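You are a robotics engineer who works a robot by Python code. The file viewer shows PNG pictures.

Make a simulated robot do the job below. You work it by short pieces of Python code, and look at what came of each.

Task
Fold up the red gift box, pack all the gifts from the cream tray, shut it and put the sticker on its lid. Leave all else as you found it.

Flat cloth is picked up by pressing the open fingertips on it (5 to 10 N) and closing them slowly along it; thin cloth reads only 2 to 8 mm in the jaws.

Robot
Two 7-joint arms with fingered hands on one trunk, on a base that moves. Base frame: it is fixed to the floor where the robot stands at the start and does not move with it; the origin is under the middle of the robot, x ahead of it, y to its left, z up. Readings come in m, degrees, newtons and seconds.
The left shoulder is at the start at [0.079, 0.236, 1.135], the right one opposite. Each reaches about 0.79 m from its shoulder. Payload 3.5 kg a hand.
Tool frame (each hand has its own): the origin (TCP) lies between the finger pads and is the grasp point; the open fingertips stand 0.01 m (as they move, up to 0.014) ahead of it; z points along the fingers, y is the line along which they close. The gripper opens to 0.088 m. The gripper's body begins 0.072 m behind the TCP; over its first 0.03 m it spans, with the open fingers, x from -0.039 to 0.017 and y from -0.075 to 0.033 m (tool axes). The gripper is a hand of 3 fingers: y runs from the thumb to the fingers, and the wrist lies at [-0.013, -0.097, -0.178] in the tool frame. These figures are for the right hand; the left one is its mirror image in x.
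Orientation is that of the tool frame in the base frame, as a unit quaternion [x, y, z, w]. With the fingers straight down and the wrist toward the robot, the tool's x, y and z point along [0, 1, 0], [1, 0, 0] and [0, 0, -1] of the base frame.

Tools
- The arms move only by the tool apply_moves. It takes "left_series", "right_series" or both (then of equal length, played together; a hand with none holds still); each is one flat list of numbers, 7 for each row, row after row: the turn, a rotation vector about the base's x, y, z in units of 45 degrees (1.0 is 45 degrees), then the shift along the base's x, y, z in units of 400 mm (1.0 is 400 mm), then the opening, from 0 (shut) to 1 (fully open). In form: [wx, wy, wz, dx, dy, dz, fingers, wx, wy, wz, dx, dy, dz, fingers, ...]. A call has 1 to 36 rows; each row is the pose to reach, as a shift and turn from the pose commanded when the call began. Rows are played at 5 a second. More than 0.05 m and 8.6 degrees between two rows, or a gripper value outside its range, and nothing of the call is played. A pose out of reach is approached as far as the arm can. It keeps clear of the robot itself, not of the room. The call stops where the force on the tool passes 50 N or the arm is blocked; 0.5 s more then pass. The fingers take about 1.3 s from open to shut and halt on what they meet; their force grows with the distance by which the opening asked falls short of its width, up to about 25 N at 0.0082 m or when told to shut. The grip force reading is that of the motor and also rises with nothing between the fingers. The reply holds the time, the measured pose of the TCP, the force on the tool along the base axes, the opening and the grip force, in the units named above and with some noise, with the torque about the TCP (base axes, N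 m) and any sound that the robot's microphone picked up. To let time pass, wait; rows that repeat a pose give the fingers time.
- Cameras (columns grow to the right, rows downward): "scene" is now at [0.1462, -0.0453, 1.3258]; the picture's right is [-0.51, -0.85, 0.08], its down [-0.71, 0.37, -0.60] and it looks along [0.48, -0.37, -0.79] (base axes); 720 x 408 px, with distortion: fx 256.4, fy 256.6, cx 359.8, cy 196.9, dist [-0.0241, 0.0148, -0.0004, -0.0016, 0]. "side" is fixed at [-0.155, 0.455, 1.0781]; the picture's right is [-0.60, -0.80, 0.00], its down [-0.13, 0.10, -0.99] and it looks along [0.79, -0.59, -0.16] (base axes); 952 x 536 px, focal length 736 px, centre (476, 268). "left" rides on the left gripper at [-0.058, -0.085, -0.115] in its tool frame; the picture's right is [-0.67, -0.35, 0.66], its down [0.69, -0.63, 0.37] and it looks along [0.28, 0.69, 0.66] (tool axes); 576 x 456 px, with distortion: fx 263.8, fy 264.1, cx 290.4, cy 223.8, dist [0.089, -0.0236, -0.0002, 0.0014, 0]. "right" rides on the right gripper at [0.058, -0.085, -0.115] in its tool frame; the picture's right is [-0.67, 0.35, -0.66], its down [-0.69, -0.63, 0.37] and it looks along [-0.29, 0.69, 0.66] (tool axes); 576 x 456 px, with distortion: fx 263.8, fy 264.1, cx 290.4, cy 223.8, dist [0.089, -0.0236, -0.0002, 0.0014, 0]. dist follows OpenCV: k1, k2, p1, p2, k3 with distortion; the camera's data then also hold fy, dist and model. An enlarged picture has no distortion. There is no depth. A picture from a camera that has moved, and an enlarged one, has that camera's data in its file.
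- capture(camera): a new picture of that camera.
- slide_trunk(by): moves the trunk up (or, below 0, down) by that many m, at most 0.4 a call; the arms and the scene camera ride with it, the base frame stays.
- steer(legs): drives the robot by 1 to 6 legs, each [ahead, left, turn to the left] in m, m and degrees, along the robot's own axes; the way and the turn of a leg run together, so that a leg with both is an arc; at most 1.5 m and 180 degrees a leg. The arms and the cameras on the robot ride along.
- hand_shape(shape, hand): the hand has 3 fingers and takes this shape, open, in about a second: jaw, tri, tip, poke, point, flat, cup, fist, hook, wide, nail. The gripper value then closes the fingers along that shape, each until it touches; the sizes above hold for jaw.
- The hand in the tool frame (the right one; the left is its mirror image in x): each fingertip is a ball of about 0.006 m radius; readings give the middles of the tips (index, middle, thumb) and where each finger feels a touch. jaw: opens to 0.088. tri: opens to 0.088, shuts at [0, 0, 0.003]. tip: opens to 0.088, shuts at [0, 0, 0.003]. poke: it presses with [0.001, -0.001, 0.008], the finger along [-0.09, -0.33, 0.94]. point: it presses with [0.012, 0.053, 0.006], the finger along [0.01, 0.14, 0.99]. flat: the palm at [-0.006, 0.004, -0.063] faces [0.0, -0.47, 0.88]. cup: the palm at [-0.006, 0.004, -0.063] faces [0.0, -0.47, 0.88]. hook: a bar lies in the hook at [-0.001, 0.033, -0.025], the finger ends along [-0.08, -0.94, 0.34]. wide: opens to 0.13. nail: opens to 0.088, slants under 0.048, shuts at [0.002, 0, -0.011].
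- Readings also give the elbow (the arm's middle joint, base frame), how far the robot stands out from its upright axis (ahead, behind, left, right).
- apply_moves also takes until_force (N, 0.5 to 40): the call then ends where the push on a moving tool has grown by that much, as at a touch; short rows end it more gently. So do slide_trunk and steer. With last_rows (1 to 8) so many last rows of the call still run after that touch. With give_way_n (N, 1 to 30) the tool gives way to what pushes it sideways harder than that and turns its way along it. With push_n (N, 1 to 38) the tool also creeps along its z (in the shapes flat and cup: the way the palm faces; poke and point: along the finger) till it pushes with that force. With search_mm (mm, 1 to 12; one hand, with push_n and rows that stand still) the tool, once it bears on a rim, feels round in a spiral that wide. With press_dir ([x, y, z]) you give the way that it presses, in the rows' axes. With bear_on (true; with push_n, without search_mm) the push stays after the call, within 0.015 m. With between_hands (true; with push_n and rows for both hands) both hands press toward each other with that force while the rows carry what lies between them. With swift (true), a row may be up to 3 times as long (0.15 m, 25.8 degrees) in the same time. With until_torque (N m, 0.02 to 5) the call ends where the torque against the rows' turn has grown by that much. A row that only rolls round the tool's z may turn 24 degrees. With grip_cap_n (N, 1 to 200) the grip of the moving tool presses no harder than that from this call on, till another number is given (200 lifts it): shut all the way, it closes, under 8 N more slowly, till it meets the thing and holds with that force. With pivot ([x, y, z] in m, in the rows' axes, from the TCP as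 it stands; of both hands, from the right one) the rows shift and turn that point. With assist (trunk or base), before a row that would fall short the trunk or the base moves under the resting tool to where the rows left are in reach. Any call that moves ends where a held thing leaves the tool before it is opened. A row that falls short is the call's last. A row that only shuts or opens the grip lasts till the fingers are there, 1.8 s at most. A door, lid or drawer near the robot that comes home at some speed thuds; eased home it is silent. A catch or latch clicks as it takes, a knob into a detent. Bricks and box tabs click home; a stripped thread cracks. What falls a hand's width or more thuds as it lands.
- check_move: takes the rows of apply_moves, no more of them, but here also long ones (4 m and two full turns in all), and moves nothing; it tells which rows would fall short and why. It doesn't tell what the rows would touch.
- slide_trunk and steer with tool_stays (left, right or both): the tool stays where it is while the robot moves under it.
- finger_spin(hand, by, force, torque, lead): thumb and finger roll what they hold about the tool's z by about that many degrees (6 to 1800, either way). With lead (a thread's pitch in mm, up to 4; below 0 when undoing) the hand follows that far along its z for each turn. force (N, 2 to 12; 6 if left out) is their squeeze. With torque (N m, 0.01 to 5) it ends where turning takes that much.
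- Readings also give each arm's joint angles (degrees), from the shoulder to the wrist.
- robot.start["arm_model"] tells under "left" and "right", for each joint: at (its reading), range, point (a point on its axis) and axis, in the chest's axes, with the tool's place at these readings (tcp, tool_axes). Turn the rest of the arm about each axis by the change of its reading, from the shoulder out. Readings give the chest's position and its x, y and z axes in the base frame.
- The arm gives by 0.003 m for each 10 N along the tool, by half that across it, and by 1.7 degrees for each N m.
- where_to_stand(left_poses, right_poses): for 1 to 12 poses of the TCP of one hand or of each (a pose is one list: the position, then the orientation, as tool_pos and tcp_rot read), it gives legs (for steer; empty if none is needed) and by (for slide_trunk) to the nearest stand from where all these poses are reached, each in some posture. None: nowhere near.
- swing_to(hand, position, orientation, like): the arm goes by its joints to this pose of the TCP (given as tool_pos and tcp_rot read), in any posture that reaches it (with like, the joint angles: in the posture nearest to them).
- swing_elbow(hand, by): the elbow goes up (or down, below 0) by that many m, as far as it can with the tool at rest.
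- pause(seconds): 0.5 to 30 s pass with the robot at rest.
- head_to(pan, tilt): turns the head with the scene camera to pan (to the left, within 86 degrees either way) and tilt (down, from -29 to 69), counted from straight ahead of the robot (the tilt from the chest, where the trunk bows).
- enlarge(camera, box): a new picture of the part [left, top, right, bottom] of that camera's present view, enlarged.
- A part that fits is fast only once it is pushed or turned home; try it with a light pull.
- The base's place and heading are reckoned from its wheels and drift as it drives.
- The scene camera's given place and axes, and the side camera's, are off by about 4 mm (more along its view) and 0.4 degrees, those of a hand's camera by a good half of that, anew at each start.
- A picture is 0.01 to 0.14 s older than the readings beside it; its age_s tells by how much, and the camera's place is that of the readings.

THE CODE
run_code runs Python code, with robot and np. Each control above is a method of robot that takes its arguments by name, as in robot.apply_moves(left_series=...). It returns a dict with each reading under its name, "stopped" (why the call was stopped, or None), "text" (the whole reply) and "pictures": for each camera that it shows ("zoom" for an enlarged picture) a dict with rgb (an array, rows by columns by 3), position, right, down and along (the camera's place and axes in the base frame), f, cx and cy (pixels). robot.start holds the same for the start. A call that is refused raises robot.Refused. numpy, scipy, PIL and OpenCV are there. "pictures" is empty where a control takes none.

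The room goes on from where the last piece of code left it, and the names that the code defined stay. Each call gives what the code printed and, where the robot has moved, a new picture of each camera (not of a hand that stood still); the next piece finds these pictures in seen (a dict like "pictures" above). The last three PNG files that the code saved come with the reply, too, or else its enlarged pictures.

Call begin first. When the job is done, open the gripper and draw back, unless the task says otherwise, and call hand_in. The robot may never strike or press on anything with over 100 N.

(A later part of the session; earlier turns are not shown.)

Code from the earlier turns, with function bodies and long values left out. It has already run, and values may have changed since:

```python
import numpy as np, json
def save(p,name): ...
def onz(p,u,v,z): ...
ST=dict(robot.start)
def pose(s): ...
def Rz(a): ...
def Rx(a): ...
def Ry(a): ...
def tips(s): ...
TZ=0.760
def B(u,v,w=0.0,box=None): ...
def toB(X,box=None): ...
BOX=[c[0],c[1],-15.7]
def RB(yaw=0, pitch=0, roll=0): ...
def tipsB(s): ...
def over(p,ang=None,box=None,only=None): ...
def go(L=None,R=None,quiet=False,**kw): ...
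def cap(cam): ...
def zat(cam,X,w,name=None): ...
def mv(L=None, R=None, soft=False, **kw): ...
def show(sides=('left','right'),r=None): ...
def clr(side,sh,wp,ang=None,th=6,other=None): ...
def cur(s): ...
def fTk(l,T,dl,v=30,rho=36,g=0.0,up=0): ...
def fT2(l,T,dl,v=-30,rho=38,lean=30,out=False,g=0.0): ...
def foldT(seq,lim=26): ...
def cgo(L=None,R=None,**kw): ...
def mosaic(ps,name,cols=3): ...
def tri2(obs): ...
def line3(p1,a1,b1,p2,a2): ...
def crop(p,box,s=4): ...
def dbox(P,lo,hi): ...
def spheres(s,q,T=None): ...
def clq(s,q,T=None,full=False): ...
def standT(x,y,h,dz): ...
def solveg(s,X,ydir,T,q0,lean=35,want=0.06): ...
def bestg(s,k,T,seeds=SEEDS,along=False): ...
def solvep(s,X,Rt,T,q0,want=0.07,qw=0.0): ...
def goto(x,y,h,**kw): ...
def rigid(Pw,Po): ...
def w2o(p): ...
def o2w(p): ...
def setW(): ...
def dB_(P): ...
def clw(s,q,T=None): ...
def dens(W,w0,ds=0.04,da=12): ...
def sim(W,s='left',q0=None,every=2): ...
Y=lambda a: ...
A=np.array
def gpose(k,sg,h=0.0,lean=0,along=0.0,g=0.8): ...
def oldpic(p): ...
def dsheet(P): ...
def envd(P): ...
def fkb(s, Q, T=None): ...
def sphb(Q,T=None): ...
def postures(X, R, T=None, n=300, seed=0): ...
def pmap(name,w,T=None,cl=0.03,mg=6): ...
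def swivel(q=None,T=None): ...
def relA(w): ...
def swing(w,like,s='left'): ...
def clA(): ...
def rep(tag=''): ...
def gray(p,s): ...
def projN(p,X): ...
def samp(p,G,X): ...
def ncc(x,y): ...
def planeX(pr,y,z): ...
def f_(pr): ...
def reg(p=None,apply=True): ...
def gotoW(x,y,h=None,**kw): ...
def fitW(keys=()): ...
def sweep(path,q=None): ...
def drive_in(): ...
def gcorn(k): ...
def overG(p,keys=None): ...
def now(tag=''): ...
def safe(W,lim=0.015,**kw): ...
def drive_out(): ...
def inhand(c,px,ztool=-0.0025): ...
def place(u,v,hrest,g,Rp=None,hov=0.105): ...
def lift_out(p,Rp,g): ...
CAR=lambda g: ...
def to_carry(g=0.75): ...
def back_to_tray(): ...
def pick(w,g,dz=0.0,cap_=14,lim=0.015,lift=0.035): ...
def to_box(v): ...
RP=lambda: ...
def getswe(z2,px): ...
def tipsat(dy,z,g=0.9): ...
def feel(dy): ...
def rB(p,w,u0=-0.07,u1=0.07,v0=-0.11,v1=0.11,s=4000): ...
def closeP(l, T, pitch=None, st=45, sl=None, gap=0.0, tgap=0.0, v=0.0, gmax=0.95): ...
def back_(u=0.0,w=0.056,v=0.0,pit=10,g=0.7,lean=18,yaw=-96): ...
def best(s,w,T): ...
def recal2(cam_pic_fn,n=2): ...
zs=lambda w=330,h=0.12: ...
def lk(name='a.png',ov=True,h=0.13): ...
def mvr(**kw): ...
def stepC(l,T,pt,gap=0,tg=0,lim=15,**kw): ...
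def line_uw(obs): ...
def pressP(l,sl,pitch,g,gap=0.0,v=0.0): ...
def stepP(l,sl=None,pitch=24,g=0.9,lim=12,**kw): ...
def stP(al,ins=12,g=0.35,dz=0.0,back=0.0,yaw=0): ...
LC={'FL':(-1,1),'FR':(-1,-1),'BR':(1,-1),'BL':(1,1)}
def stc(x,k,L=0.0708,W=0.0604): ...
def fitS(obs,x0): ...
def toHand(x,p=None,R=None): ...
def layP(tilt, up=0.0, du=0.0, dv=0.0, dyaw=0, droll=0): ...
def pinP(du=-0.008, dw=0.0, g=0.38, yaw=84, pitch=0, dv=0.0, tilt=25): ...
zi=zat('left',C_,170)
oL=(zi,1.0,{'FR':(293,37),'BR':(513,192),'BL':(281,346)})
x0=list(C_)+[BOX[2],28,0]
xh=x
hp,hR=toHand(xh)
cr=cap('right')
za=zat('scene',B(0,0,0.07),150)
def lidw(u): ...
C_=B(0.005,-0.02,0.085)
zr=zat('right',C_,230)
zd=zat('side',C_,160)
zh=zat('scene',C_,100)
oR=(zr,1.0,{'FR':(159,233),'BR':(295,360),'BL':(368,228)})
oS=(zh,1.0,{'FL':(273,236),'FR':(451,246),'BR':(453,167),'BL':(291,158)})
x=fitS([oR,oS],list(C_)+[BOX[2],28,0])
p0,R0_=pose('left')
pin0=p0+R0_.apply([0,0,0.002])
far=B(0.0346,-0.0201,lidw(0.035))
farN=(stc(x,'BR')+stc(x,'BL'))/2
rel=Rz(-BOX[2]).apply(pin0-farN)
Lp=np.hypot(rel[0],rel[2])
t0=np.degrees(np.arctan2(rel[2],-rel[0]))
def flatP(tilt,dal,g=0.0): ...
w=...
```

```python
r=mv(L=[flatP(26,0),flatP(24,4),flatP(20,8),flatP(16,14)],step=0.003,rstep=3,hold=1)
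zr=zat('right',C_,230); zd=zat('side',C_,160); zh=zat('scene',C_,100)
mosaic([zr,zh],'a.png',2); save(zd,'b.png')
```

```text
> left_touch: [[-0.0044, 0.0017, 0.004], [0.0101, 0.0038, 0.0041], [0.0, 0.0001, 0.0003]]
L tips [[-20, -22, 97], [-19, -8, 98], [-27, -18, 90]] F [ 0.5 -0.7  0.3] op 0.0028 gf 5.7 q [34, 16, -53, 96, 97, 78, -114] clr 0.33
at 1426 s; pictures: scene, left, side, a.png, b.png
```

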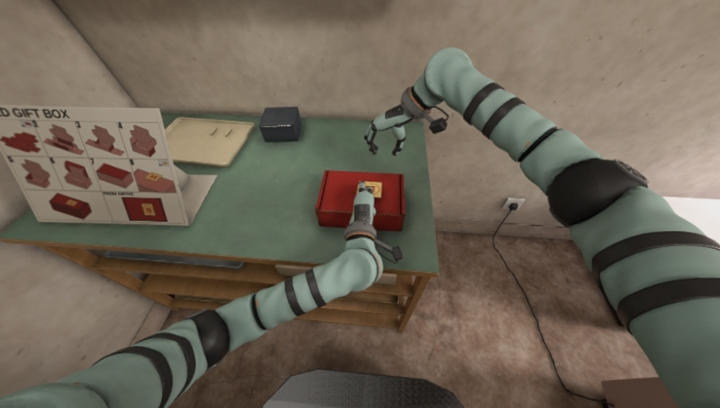

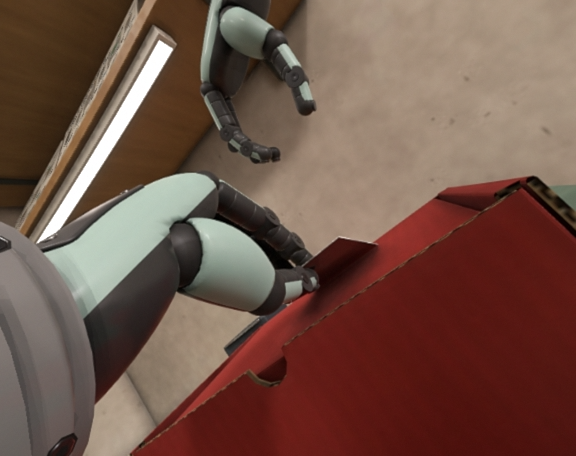

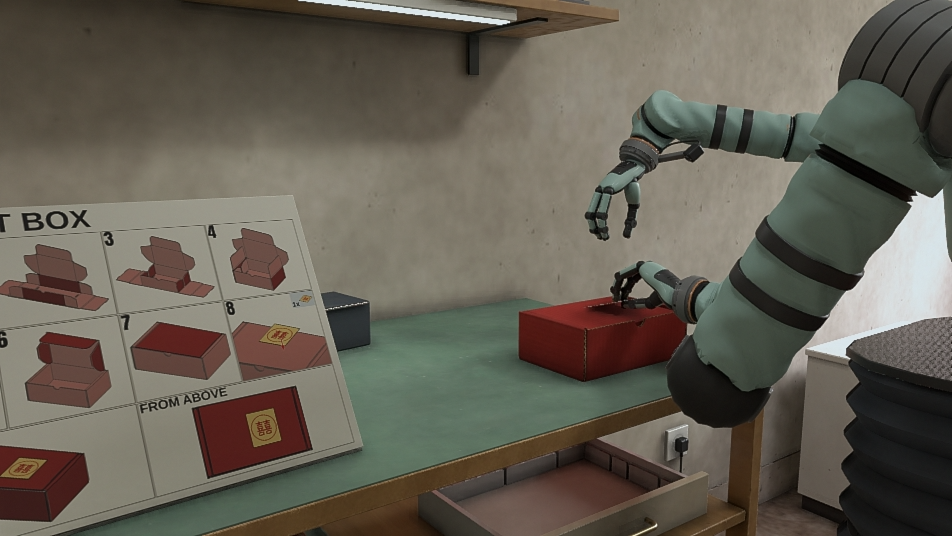

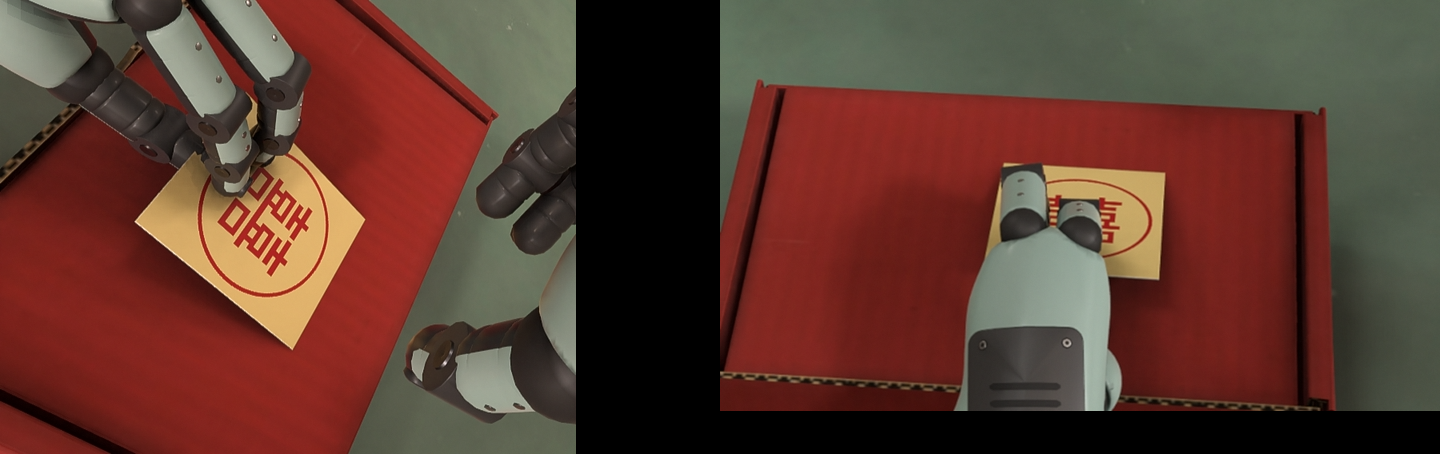

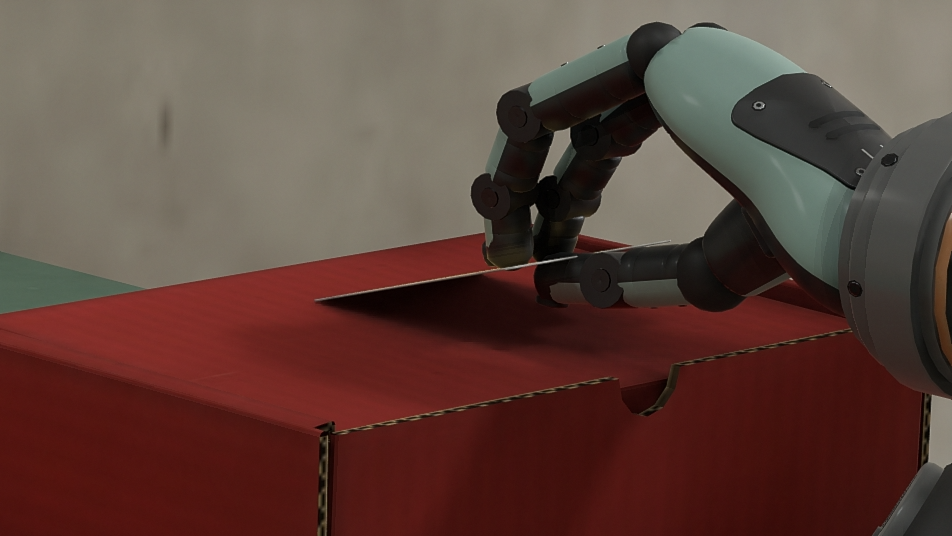

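```python
oR=(zr,1.0,{'FR':(135,222),'BR':(293,350),'BL':(365,219)}); oS=(zh,1.0,{'FR':(440,279),'BR':(445,172),'BL':(284,163)})
x=fitS([oR,oS],list(C_)+[BOX[2],16,0]); print({k:np.round(toB(stc(x,k))*1000,1).tolist() for k in LC}, x[3]-BOX[2])
for uv in ((39,80),(603,107)): print(np.round(toB(onz(zh,uv[0],uv[1],TZ+0.0755))*1000,1))
wp=pinP(du=-0.010,tilt=16); print(clr('right','jaw',wp,th=3,other=cur('left')),clr('right','jaw',wp,th=3,other=('jaw',(*pose('left'),0.15))))
```

```text
[ 0.5927 -0.4181  0.844  -4.6202 16.7594 -0.1137] res mm [-0.5  0.1 -0.2  0.2 -0.1  0.3 -0.4 -0.5 -0.2 -0.2 -0.5 -0.2]
{'FL': [-33.6, 10.6, 94.1], 'FR': [-33.6, -49.8, 94.3], 'BR': [34.2, -49.8, 73.8], 'BL': [34.2, 10.6, 73.7]} 0.009811887999860325
[ 68.7 109.1  75.5]
[  70.5 -108.5   75.5]
at 1426 s; pictures: none, as the robot has not moved
```

```python
Rp=RB(84,0); Xp=B(0.0245,-0.0196,0.0831)-Rp.apply([0.0025,0,0.0025])
go(R=[(Xp+[0,0,0.06],Rp,0.36),(Xp+[0,0,0.009],Rp,0.36)],quiet=True,step=0.025)
r=mv(R=[(Xp+[0,0,-0.004],Rp,0.36)],soft=True,until_force=2.0,step=0.0015); show()
zr=zat('right',C_,260); zd=zat('side',C_,160); zh=zat('scene',C_,100)
mosaic([zr,zh],'a.png',2); save(zd,'b.png')
```

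```text
STOPPED: stopped in row 7 (right hand): the force on the tool changed by as much as was asked; the commanded 
  > right_touch: [[0.0078, 0.0233, 0.0105], -, -]
R tips [[23, 3, 85], [38, 1, 86], [24, -42, 87]] F [-0.2  0.2  0.9] op 0.0332 gf 0.1 q [79, 15, -50, 41, 111, -76, -34] 
L tips [[-20, -22, 97], [-19, -7, 98], [-27, -18, 90]] F [-0.1 -0.3  0. ] op 0.0028 gf 5.7 q [34, 16, -53, 96, 97, 78, -114] clr 0.33
R tips [[23, 3, 85], [38, 1, 86], [24, -42, 87]] F [-0.2  0.2  0.9] op 0.0332 gf 0.1 q [79, 15, -50, 41, 111, -76, -34]
at 1431 s; pictures: scene, right, side, a.png, b.png
```

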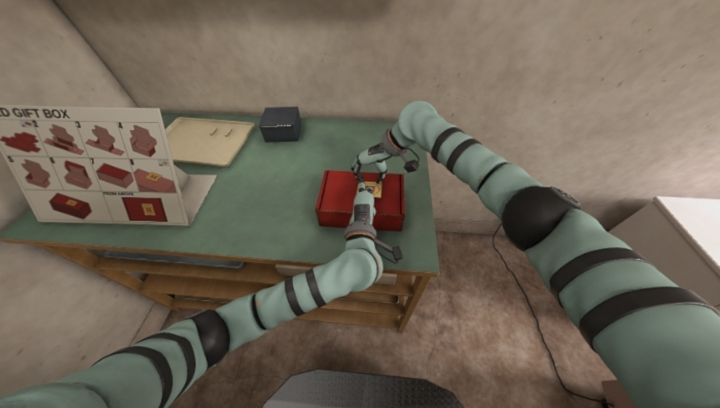

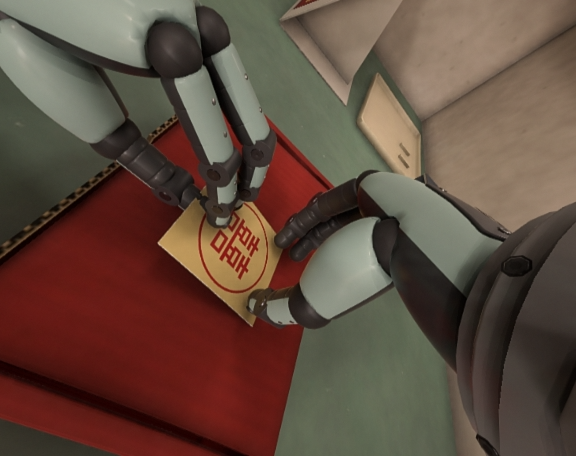

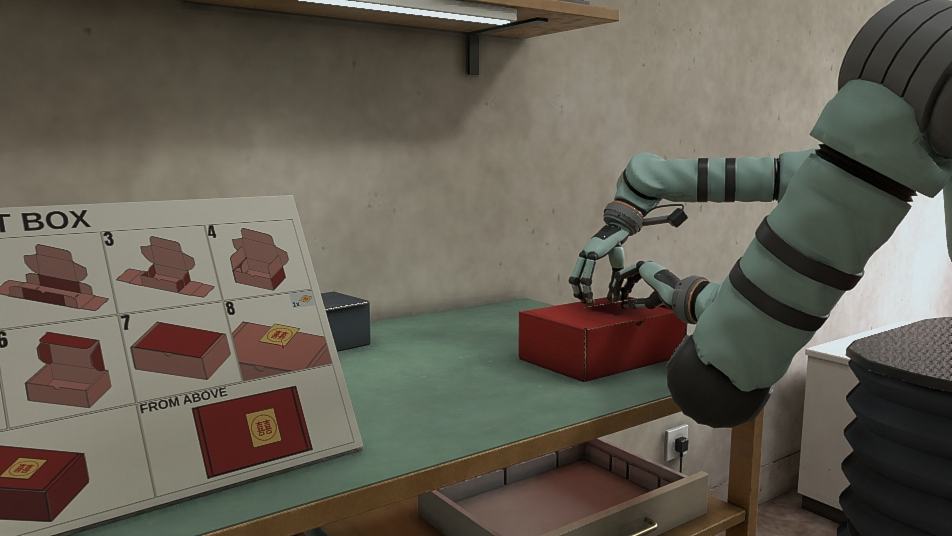

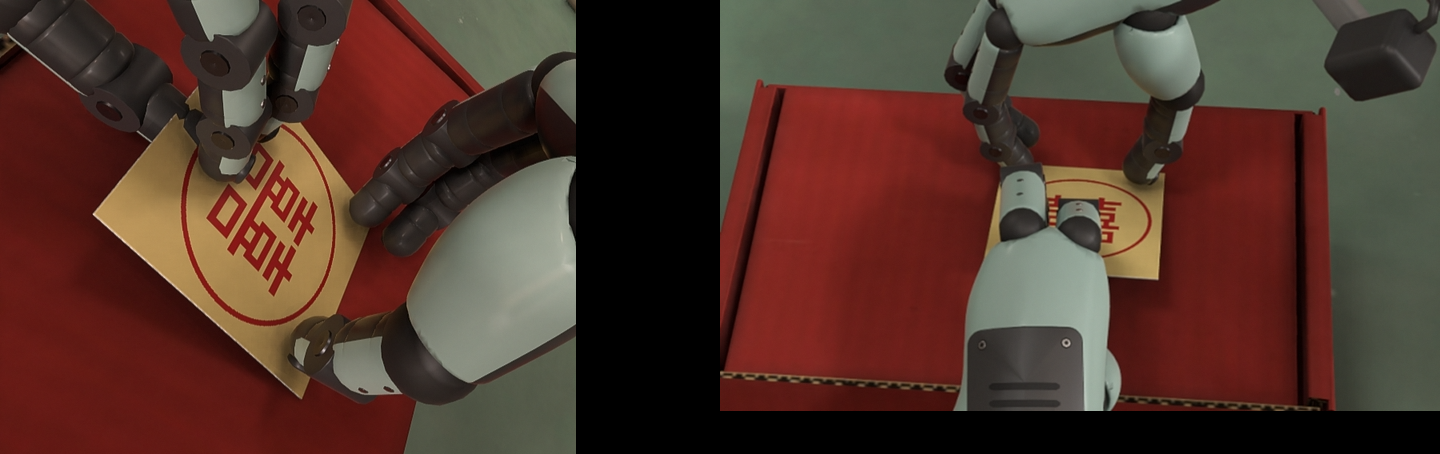

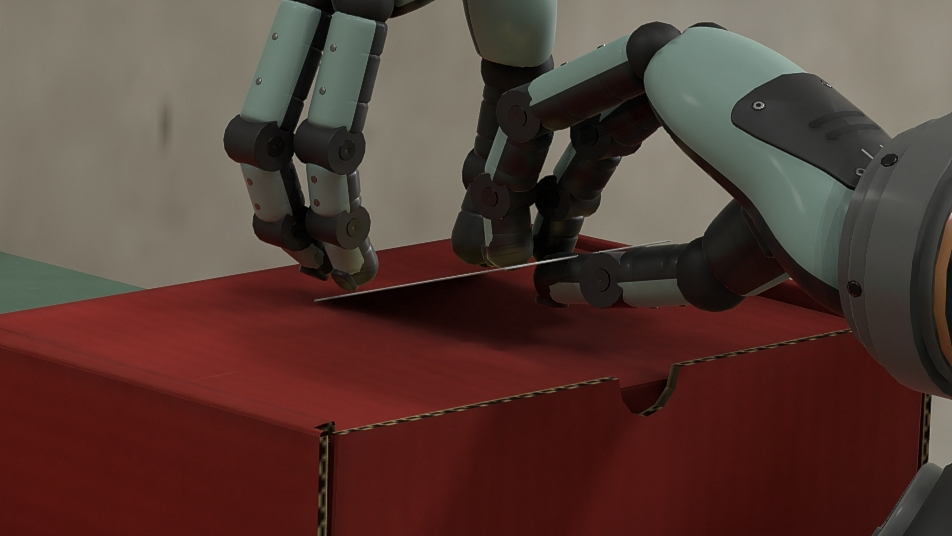

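```python
pr_,Rr_=pose('right'); Rp2=Rp*Rx(-2.0); Xq=pr_+[0,0,-0.0008]
mvr(R=[(Xq,Rp2,0.36)],minrows=2)
r=mvr(R=[(None,)],minrows=5,push_n=3,bear_on=True); show(['right'],r)
pl_,Rl_=pose('left'); eu=Rz(BOX[2]).apply([1,0,0])
r=mvr(L=[(pl_,Rl_,0.12)],minrows=3,hold=2); show(r=r)
zr=zat('right',C_,260); zd=zat('side',C_,160); zl=zat('left',C_,260)
mosaic([zr,zl],'a.png',2); save(zd,'b.png')
```

```text
> right_touch: [-, -, [0.0027, -0.0238, 0.0093]]
R tips [[23, 3, 87], [37, 2, 88], [24, -40, 86]] F [1.4 0.5 4. ] op 0.0321 gf 0.0 q [78, 16, -49, 41, 112, -76, -35] 
  > left_touch: [-, -, [-0.0011, -0.0025, -0.0004]]
  > right_touch: [-, -, [0.0025, -0.0261, 0.0101]]
L tips [[-18, -23, 98], [-17, -9, 100], [-29, -19, 86]] F [ 0.9 -0.9 -0.4] op 0.0101 gf 0.0 q [34, 16, -53, 96, 97, 78, -114] clr 0.33
R tips [[25, 3, 85], [39, 1, 85], [26, -43, 84]] F [1.  1.  2.9] op 0.034 gf 0.0 q [78, 16, -49, 41, 112, -76, -35]
at 1435 s; pictures: scene, left, side, a.png, b.png
```

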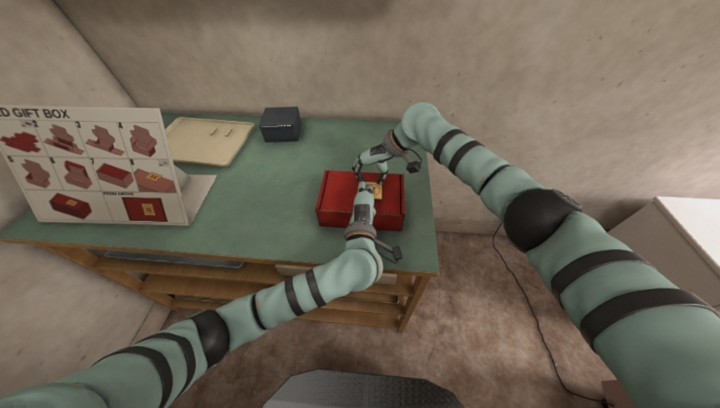

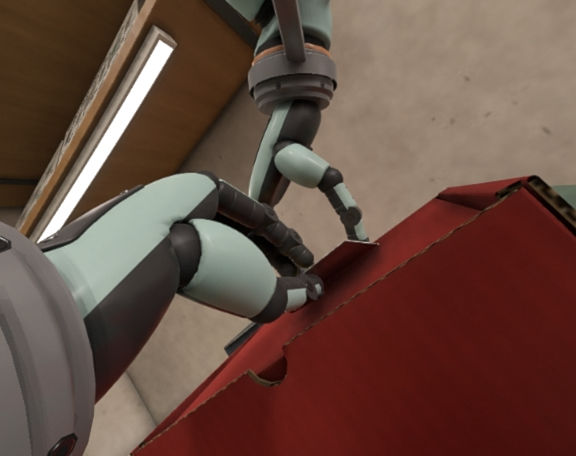

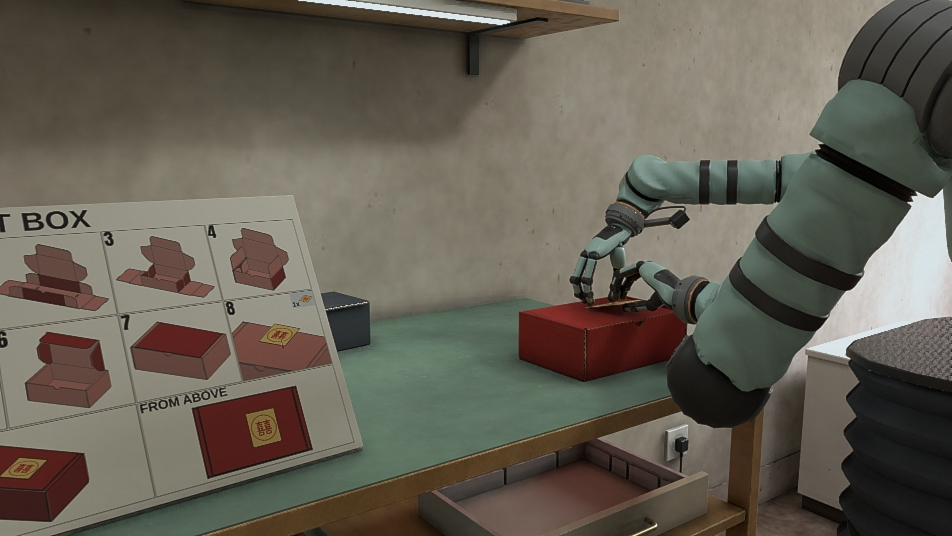

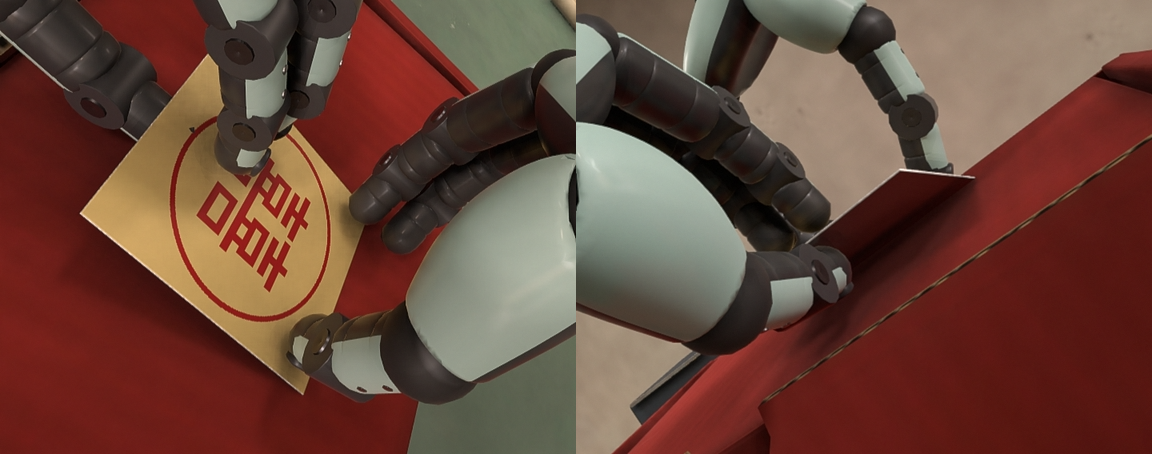

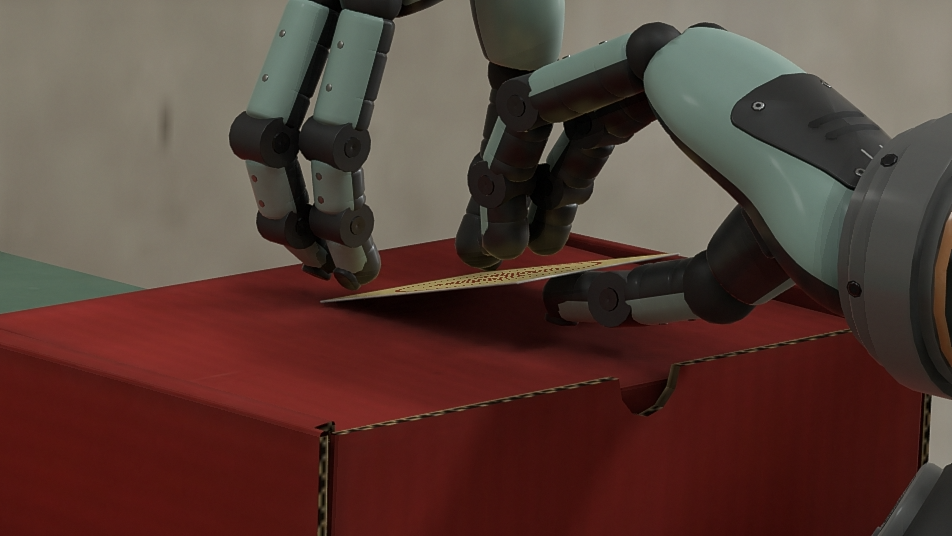

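```python
zh=zat('scene',C_,60); save(zh,'a.png')
oR=(zr,1.0,{'FR':(80,213),'BR':(305,395),'FL':(208,54)})
x=fitS([oR],list(x)); print({k:np.round(toB(stc(x,k))*1000,1).tolist() for k in LC}, x[3]-BOX[2])
```

```text
[ 0.5912 -0.4172  0.8394 -5.1739 11.1167 -4.6563] res mm [-0. -0.  0. -0. -0.  0.]
{'FL': [-36.2, 11.6, 83.8], 'FR': [-35.9, -48.6, 88.7], 'BR': [33.6, -49.3, 75.0], 'BL': [33.2, 10.9, 70.2]} -0.5439323418178796
at 1435 s; pictures: a.png
```

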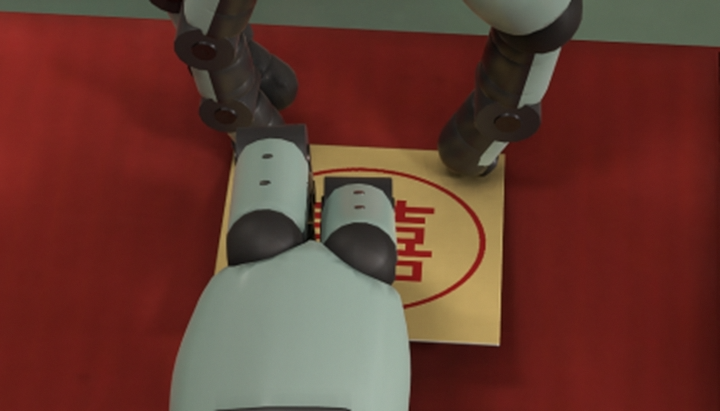

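```python
pr_,Rr_=pose('right')
r=mvr(R=[(pr_,Rp*Rx(-0.6),0.36)],minrows=3,hold=4,push_n=5,bear_on=True); show(['right'],r)
t=r.get('right_touch'); print(t)
```

```text
> right_touch: [-, -, [0.0031, -0.0261, 0.0102]]
R tips [[25, 3, 84], [40, 1, 84], [26, -42, 84]] F [0.3 0.2 4.4] op 0.0323 gf 0.1 q [78, 16, -50, 42, 111, -76, -33] 
[None, None, [0.0031, -0.0261, 0.0102]]
at 1437 s; pictures: scene, side
```

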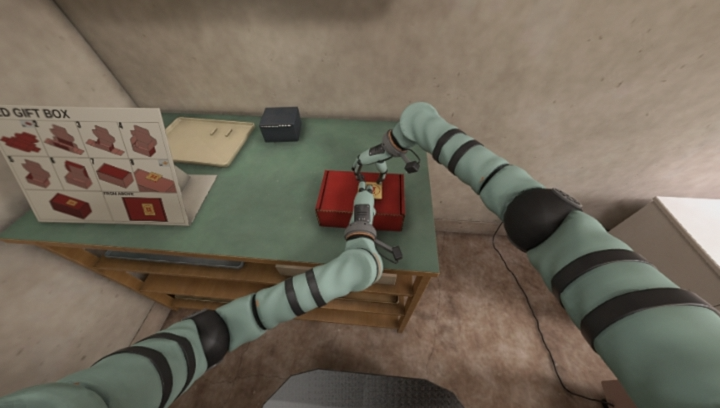

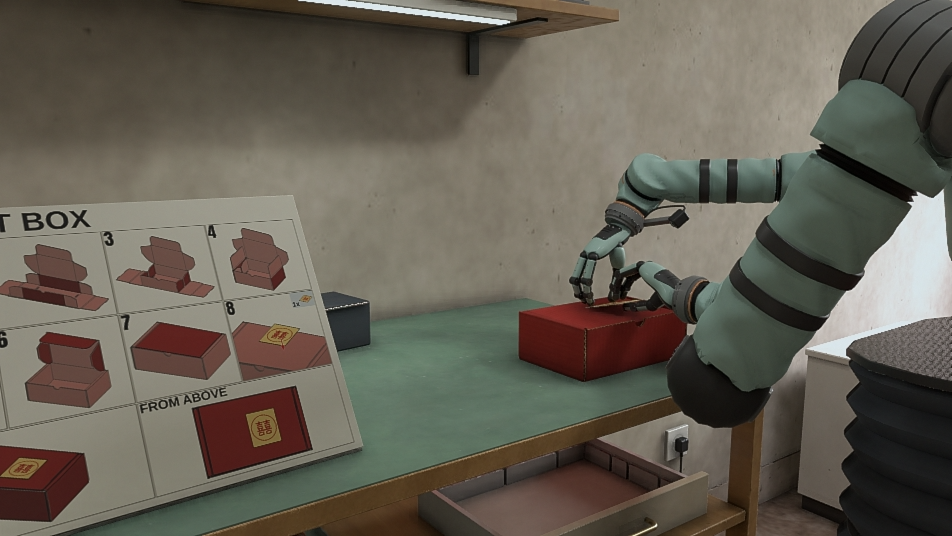

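```python
for tl in (0.4,1.2,2.0):
    pr_,Rr_=pose('right')
    r=mvr(R=[(pr_,Rp*Rx(tl),0.36)],minrows=2,hold=3,push_n=5,bear_on=True); t=r.get('right_touch'); print(tl,t,ST['right_wrist_force'],ST['right_moment'],tipsB('right').tolist())
    if t and t[0] is not None: break
zr=zat('right',C_,260); zd=zat('side',C_,160); save(zr,'a.png'); save(zd,'b.png')
```

```text
0.4 [[0.0075, 0.022, 0.0091], None, [0.0026, -0.0258, 0.0098]] [0.5, 0.4, 4.8] [-0.01, 0.02, 0.02] [[24.8, 3.2, 83.7], [39.1, 1.8, 83.9], [26.2, -41.0, 85.3]]
at 1438 s; pictures: scene, side, a.png, b.png
```

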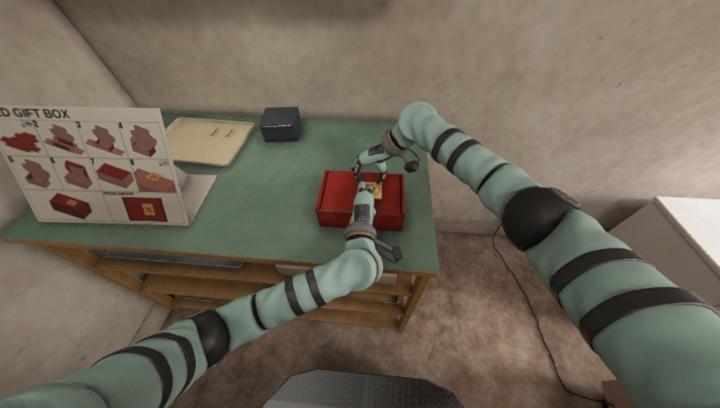

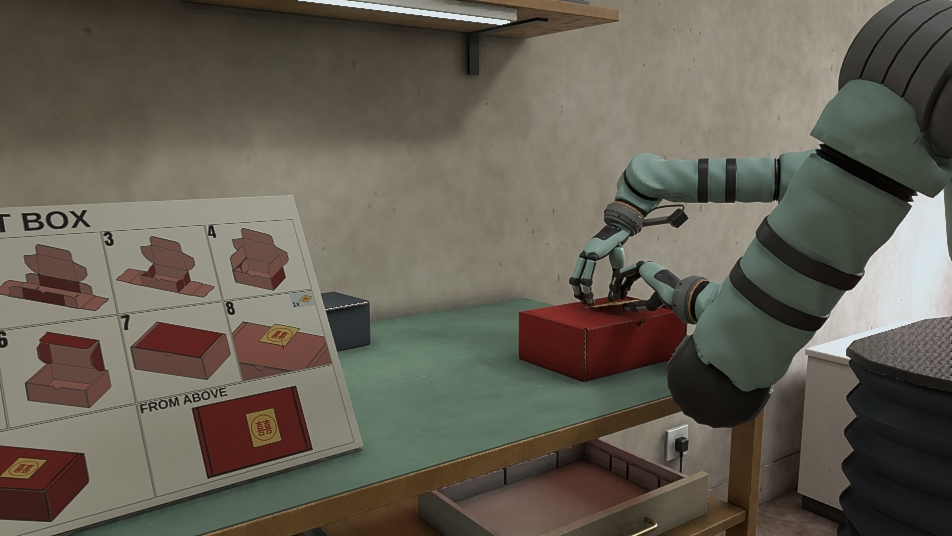

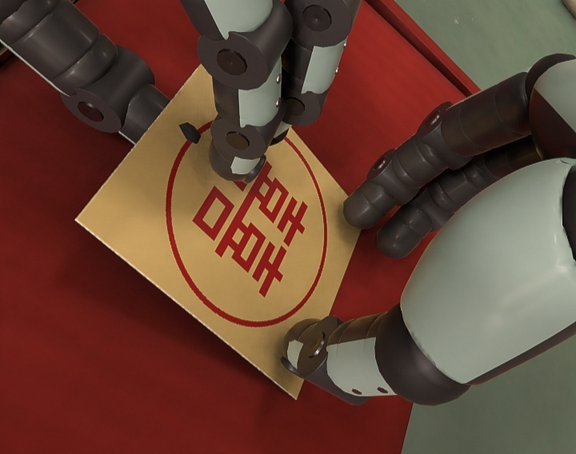

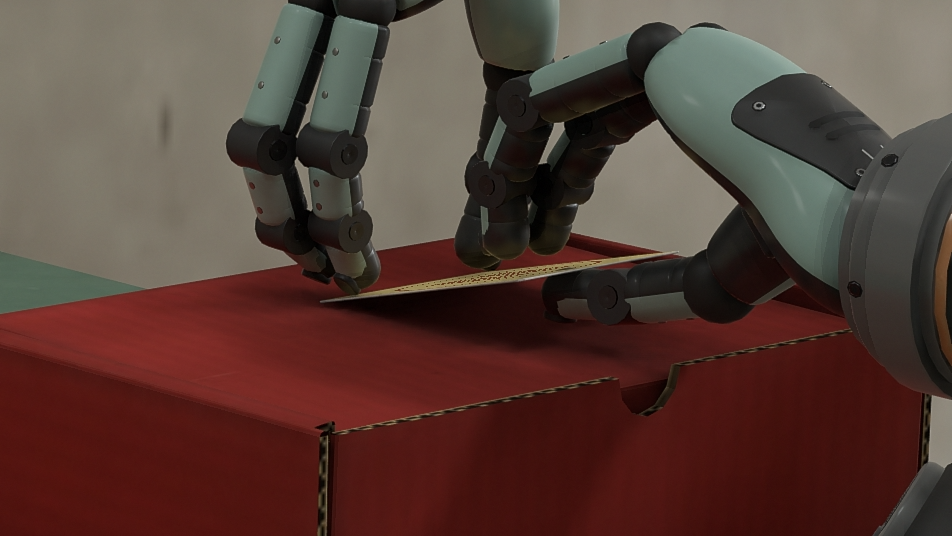

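```python
pl_,Rl_=pose('left')
for du,dw in ((-0.005,-0.001),(-0.011,-0.002),(-0.018,-0.002),(-0.03,-0.001)):
    r=mvr(L=[(pl_+eu*du+[0,0,dw],Rl_,0.12)],step=0.002,hold=1); print(du,ST['left_wrist_force'],r.get('left_touch'),ST['right_wrist_force'],r.get('right_touch'),r.get('heard'))
    if np.linalg.norm(ST['left_wrist_force'])>4: break
zr=zat('right',C_,260); zd=zat('side',C_,160); zh=zat('scene',C_,100); mosaic([zr,zh],'a.png',2); save(zd,'b.png')
```

```text
-0.005 [0.4, -0.7, -0.2] [None, None, [-0.0015, -0.0012, -0.0009]] [-0.3, 0.7, 5.1] [[0.0075, 0.0232, 0.0104], None, [0.0031, -0.0261, 0.0095]] None
-0.011 [-0.3, 0.2, 0.1] [None, None, [-0.0016, -0.0033, 0.0016]] [0.8, 0.2, 5.5] [[0.0082, 0.0237, 0.01], None, [0.0033, -0.0257, 0.0103]] None
-0.018 [-0.7, 0.2, 0.7] None [0.4, -0.5, 4.3] [[0.0079, 0.0237, 0.0098], [-0.0126, 0.021, 0.0081], [0.0028, -0.0254, 0.01]] None
STOPPED: stopped in row 3 (right hand): the held thing left the tool; the commanded pose is now the measured 
L tips [[-36, -21, 100], [-36, -8, 99], [-49, -18, 81]] F [ 0.6 -0.2 -0.2] op 0.0096 gf 0.0 q [31, 16, -54, 99, 95, 80, -116] clr 0.34
retry: stopped in row 3 (right hand): the held thing left the tool; the commanded pose 
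-0.03 [-0.1, -0.4, 0.6] None [0.0, -0.4, 4.1] [[0.0092, 0.0218, 0.0102], None, [0.003, -0.0256, 0.01]] None
at 1445 s; pictures: scene, right, left, side, a.png, b.png
```

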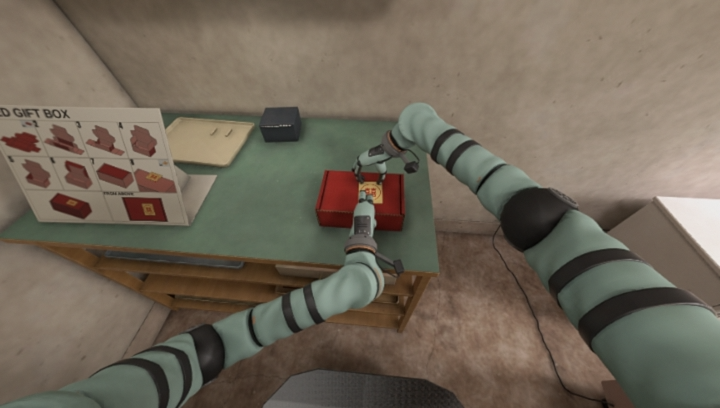

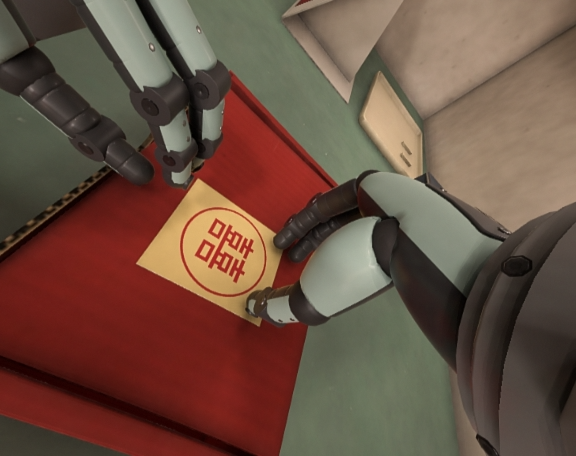

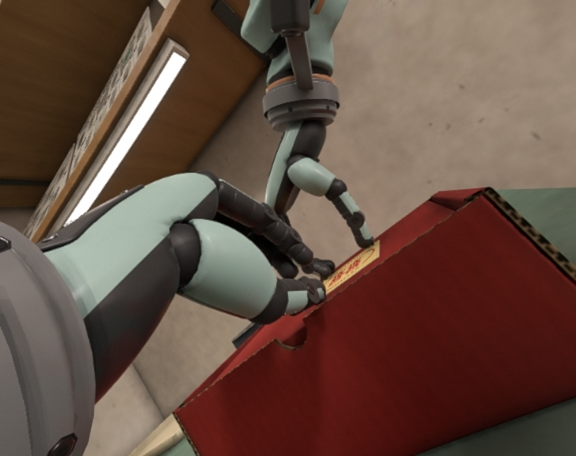

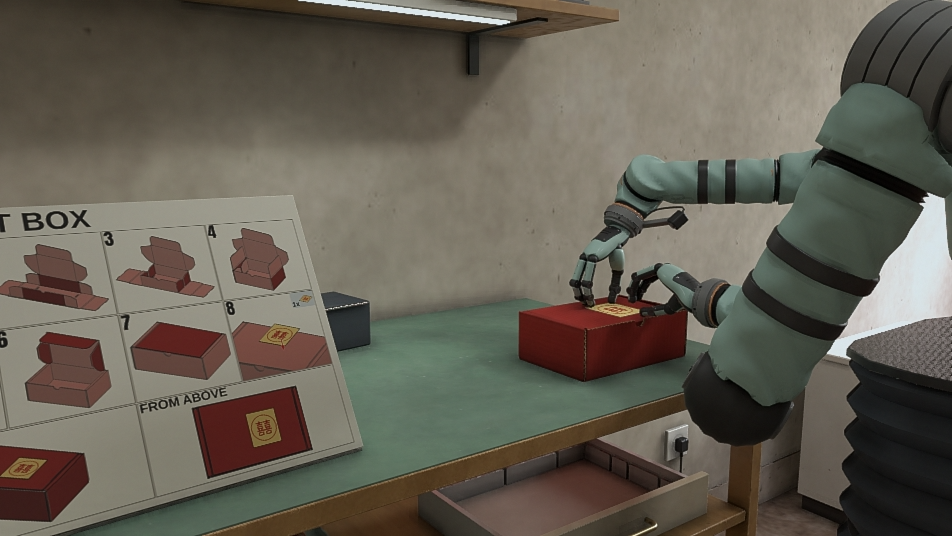

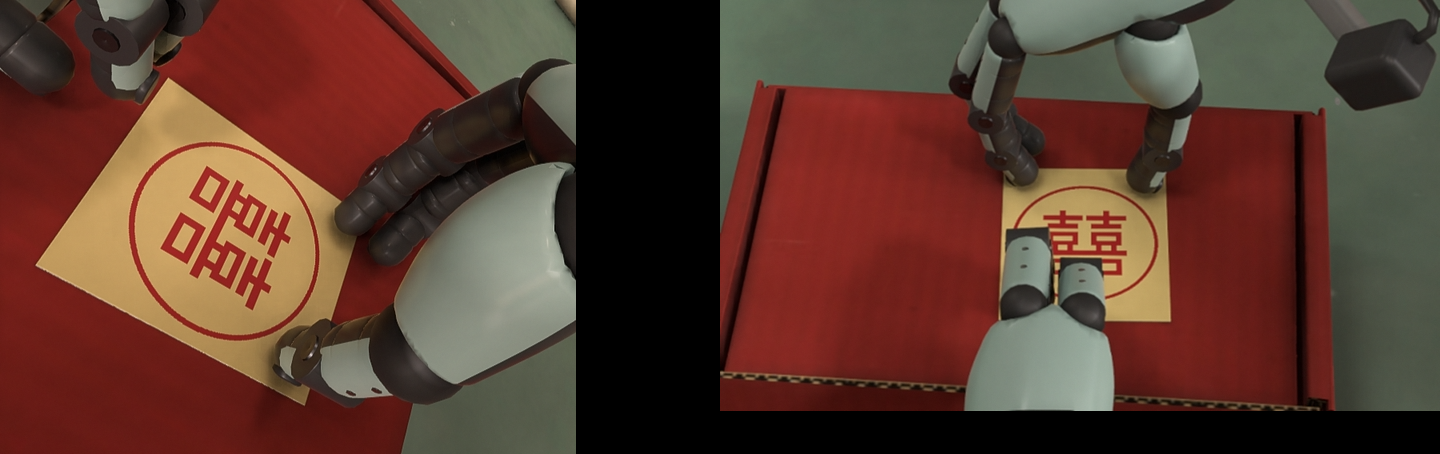

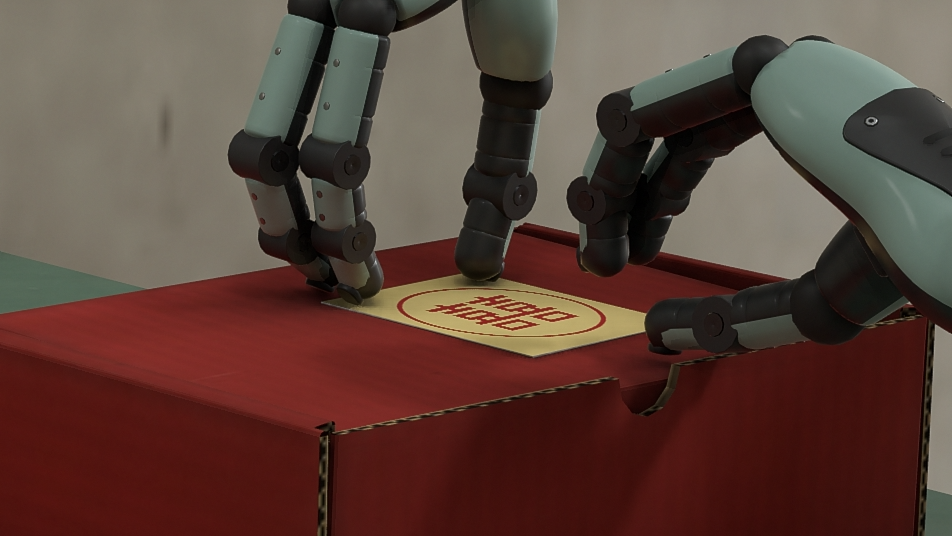

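```python
pl_,Rl_=pose('left')
mvr(L=[(pl_+[0,0,0.03]-eu*0.01,Rl_,0.3),(B(-0.09,0.10,0.17),Rl_,0.6)],step=0.02,hold=1); show()
zh=zat('scene',B(0,0,0.075),115); save(zh,'a.png')
```

```text
L tips [[-71, 100, 195], [-72, 114, 193], [-108, 98, 140]] F [ 0.1 -0.7  0.2] op 0.0523 gf 0.0 q [21, 36, -43, 130, 108, 81, -127] clr 0.33
R tips [[23, 3, 80], [38, 1, 81], [24, -41, 82]] F [-0.3 -1.   4.9] op 0.0311 gf 0.0 q [78, 15, -50, 40, 111, -76, -35]
at 1447 s; pictures: scene, left, side, a.png
```

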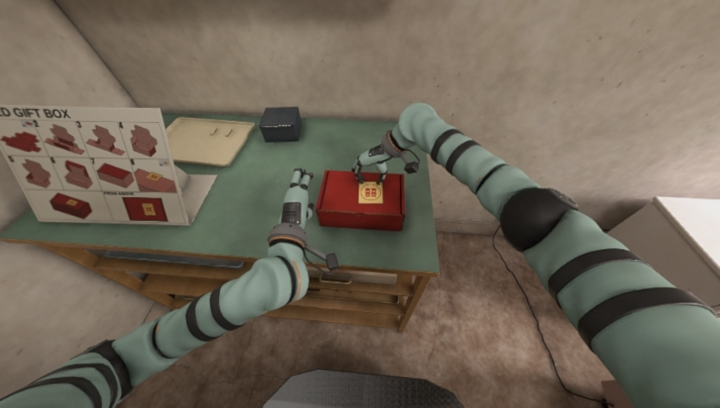

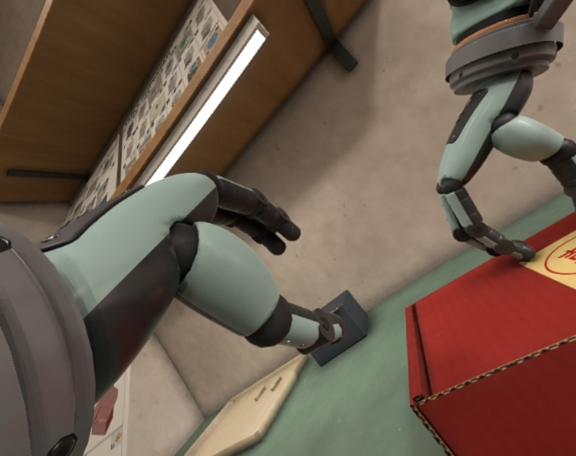

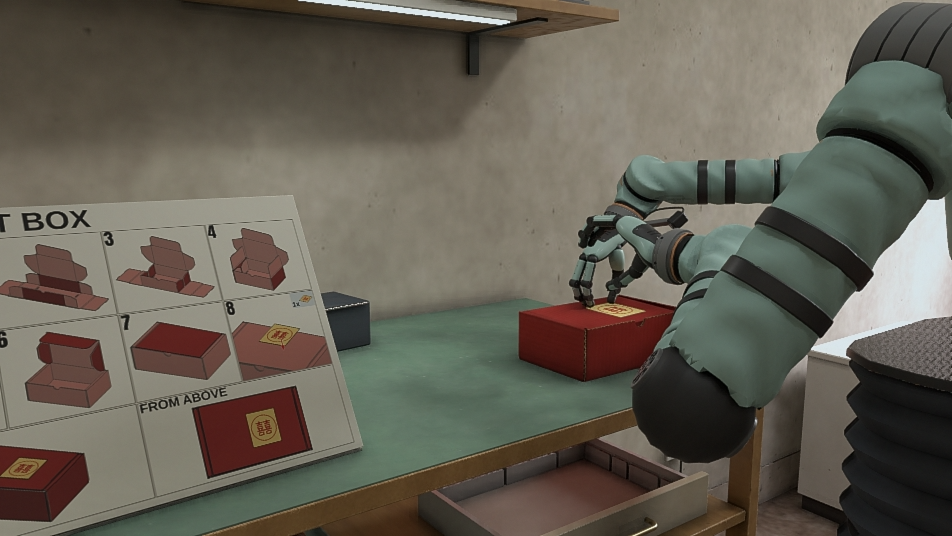

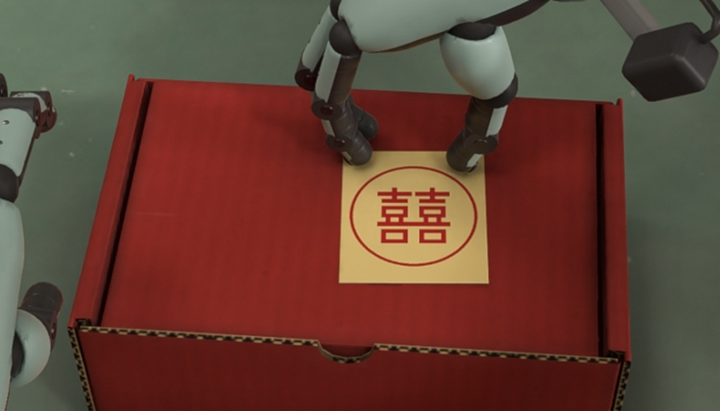

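```python
def stoff(p,box,st,zl=0.0735):
    Bc=A([toB(onz(p,u,v,TZ+0.0752)) for u,v in box])[:,:2]; Sc=A([toB(onz(p,u,v,TZ+zl+0.0008*np.sign(i-1.5))) for i,(u,v) in enumerate(st)])[:,:2]
    # order: FL, FR, BR, BL
    def ang(C):
        e1=(C[0]-C[1])+(C[3]-C[2]); e2=(C[3]-C[0])+(C[2]-C[1]); return np.degrees(np.arctan2(-e1[0],e1[1])),np.degrees(np.arctan2(e2[1],e2[0]))
    print('box',np.round(Bc*1000,1).tolist(),np.round(ang(Bc),1)); print('stk',np.round(Sc*1000,1).tolist(),np.round(ang(Sc),1)); print('offset',np.round((Sc.mean(0)-Bc.mean(0))*1000,1))
stoff(zh,[(67,327),(632,362),(623,99),(129,74)],[(339,283),(489,284),(484,152),(343,151)])
```

```text
box [[-71.8, 108.9], [-70.7, -111.3], [70.4, -109.8], [69.3, 109.9]] [0.3 0.5]
stk [[-39.5, 4.7], [-35.2, -55.3], [35.0, -50.4], [30.9, 9.8]] [4.  4.1]
offset [ -1.5 -22.2]
at 1447 s; pictures: none, as the robot has not moved
```

```python
pr_,Rr_=pose('right'); piv=tips('right')[2]; Rt_=Rz(-3.8)
Xn=piv+Rt_.apply(pr_-piv)
r=mvr(R=[(Xn,Rt_*Rr_,0.36)],minrows=6,hold=2,push_n=5); show(['right'],r); print(ST['right_moment'])
zh2=zat('scene',B(0,0,0.075),115); save(zh2,'a.png')
```

```text
> right_touch: [[0.008, 0.0236, 0.0101], -, [0.003, -0.0259, 0.0104]]
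R tips [[27, 4, 81], [42, 1, 81], [26, -40, 81]] F [-0.7 -0.2  4.3] op 0.0307 gf 0.1 q [78, 16, -51, 43, 108, -73, -29] 
[0.0, 0.02, 0.0]
at 1449 s; pictures: scene, right, side, a.png
```

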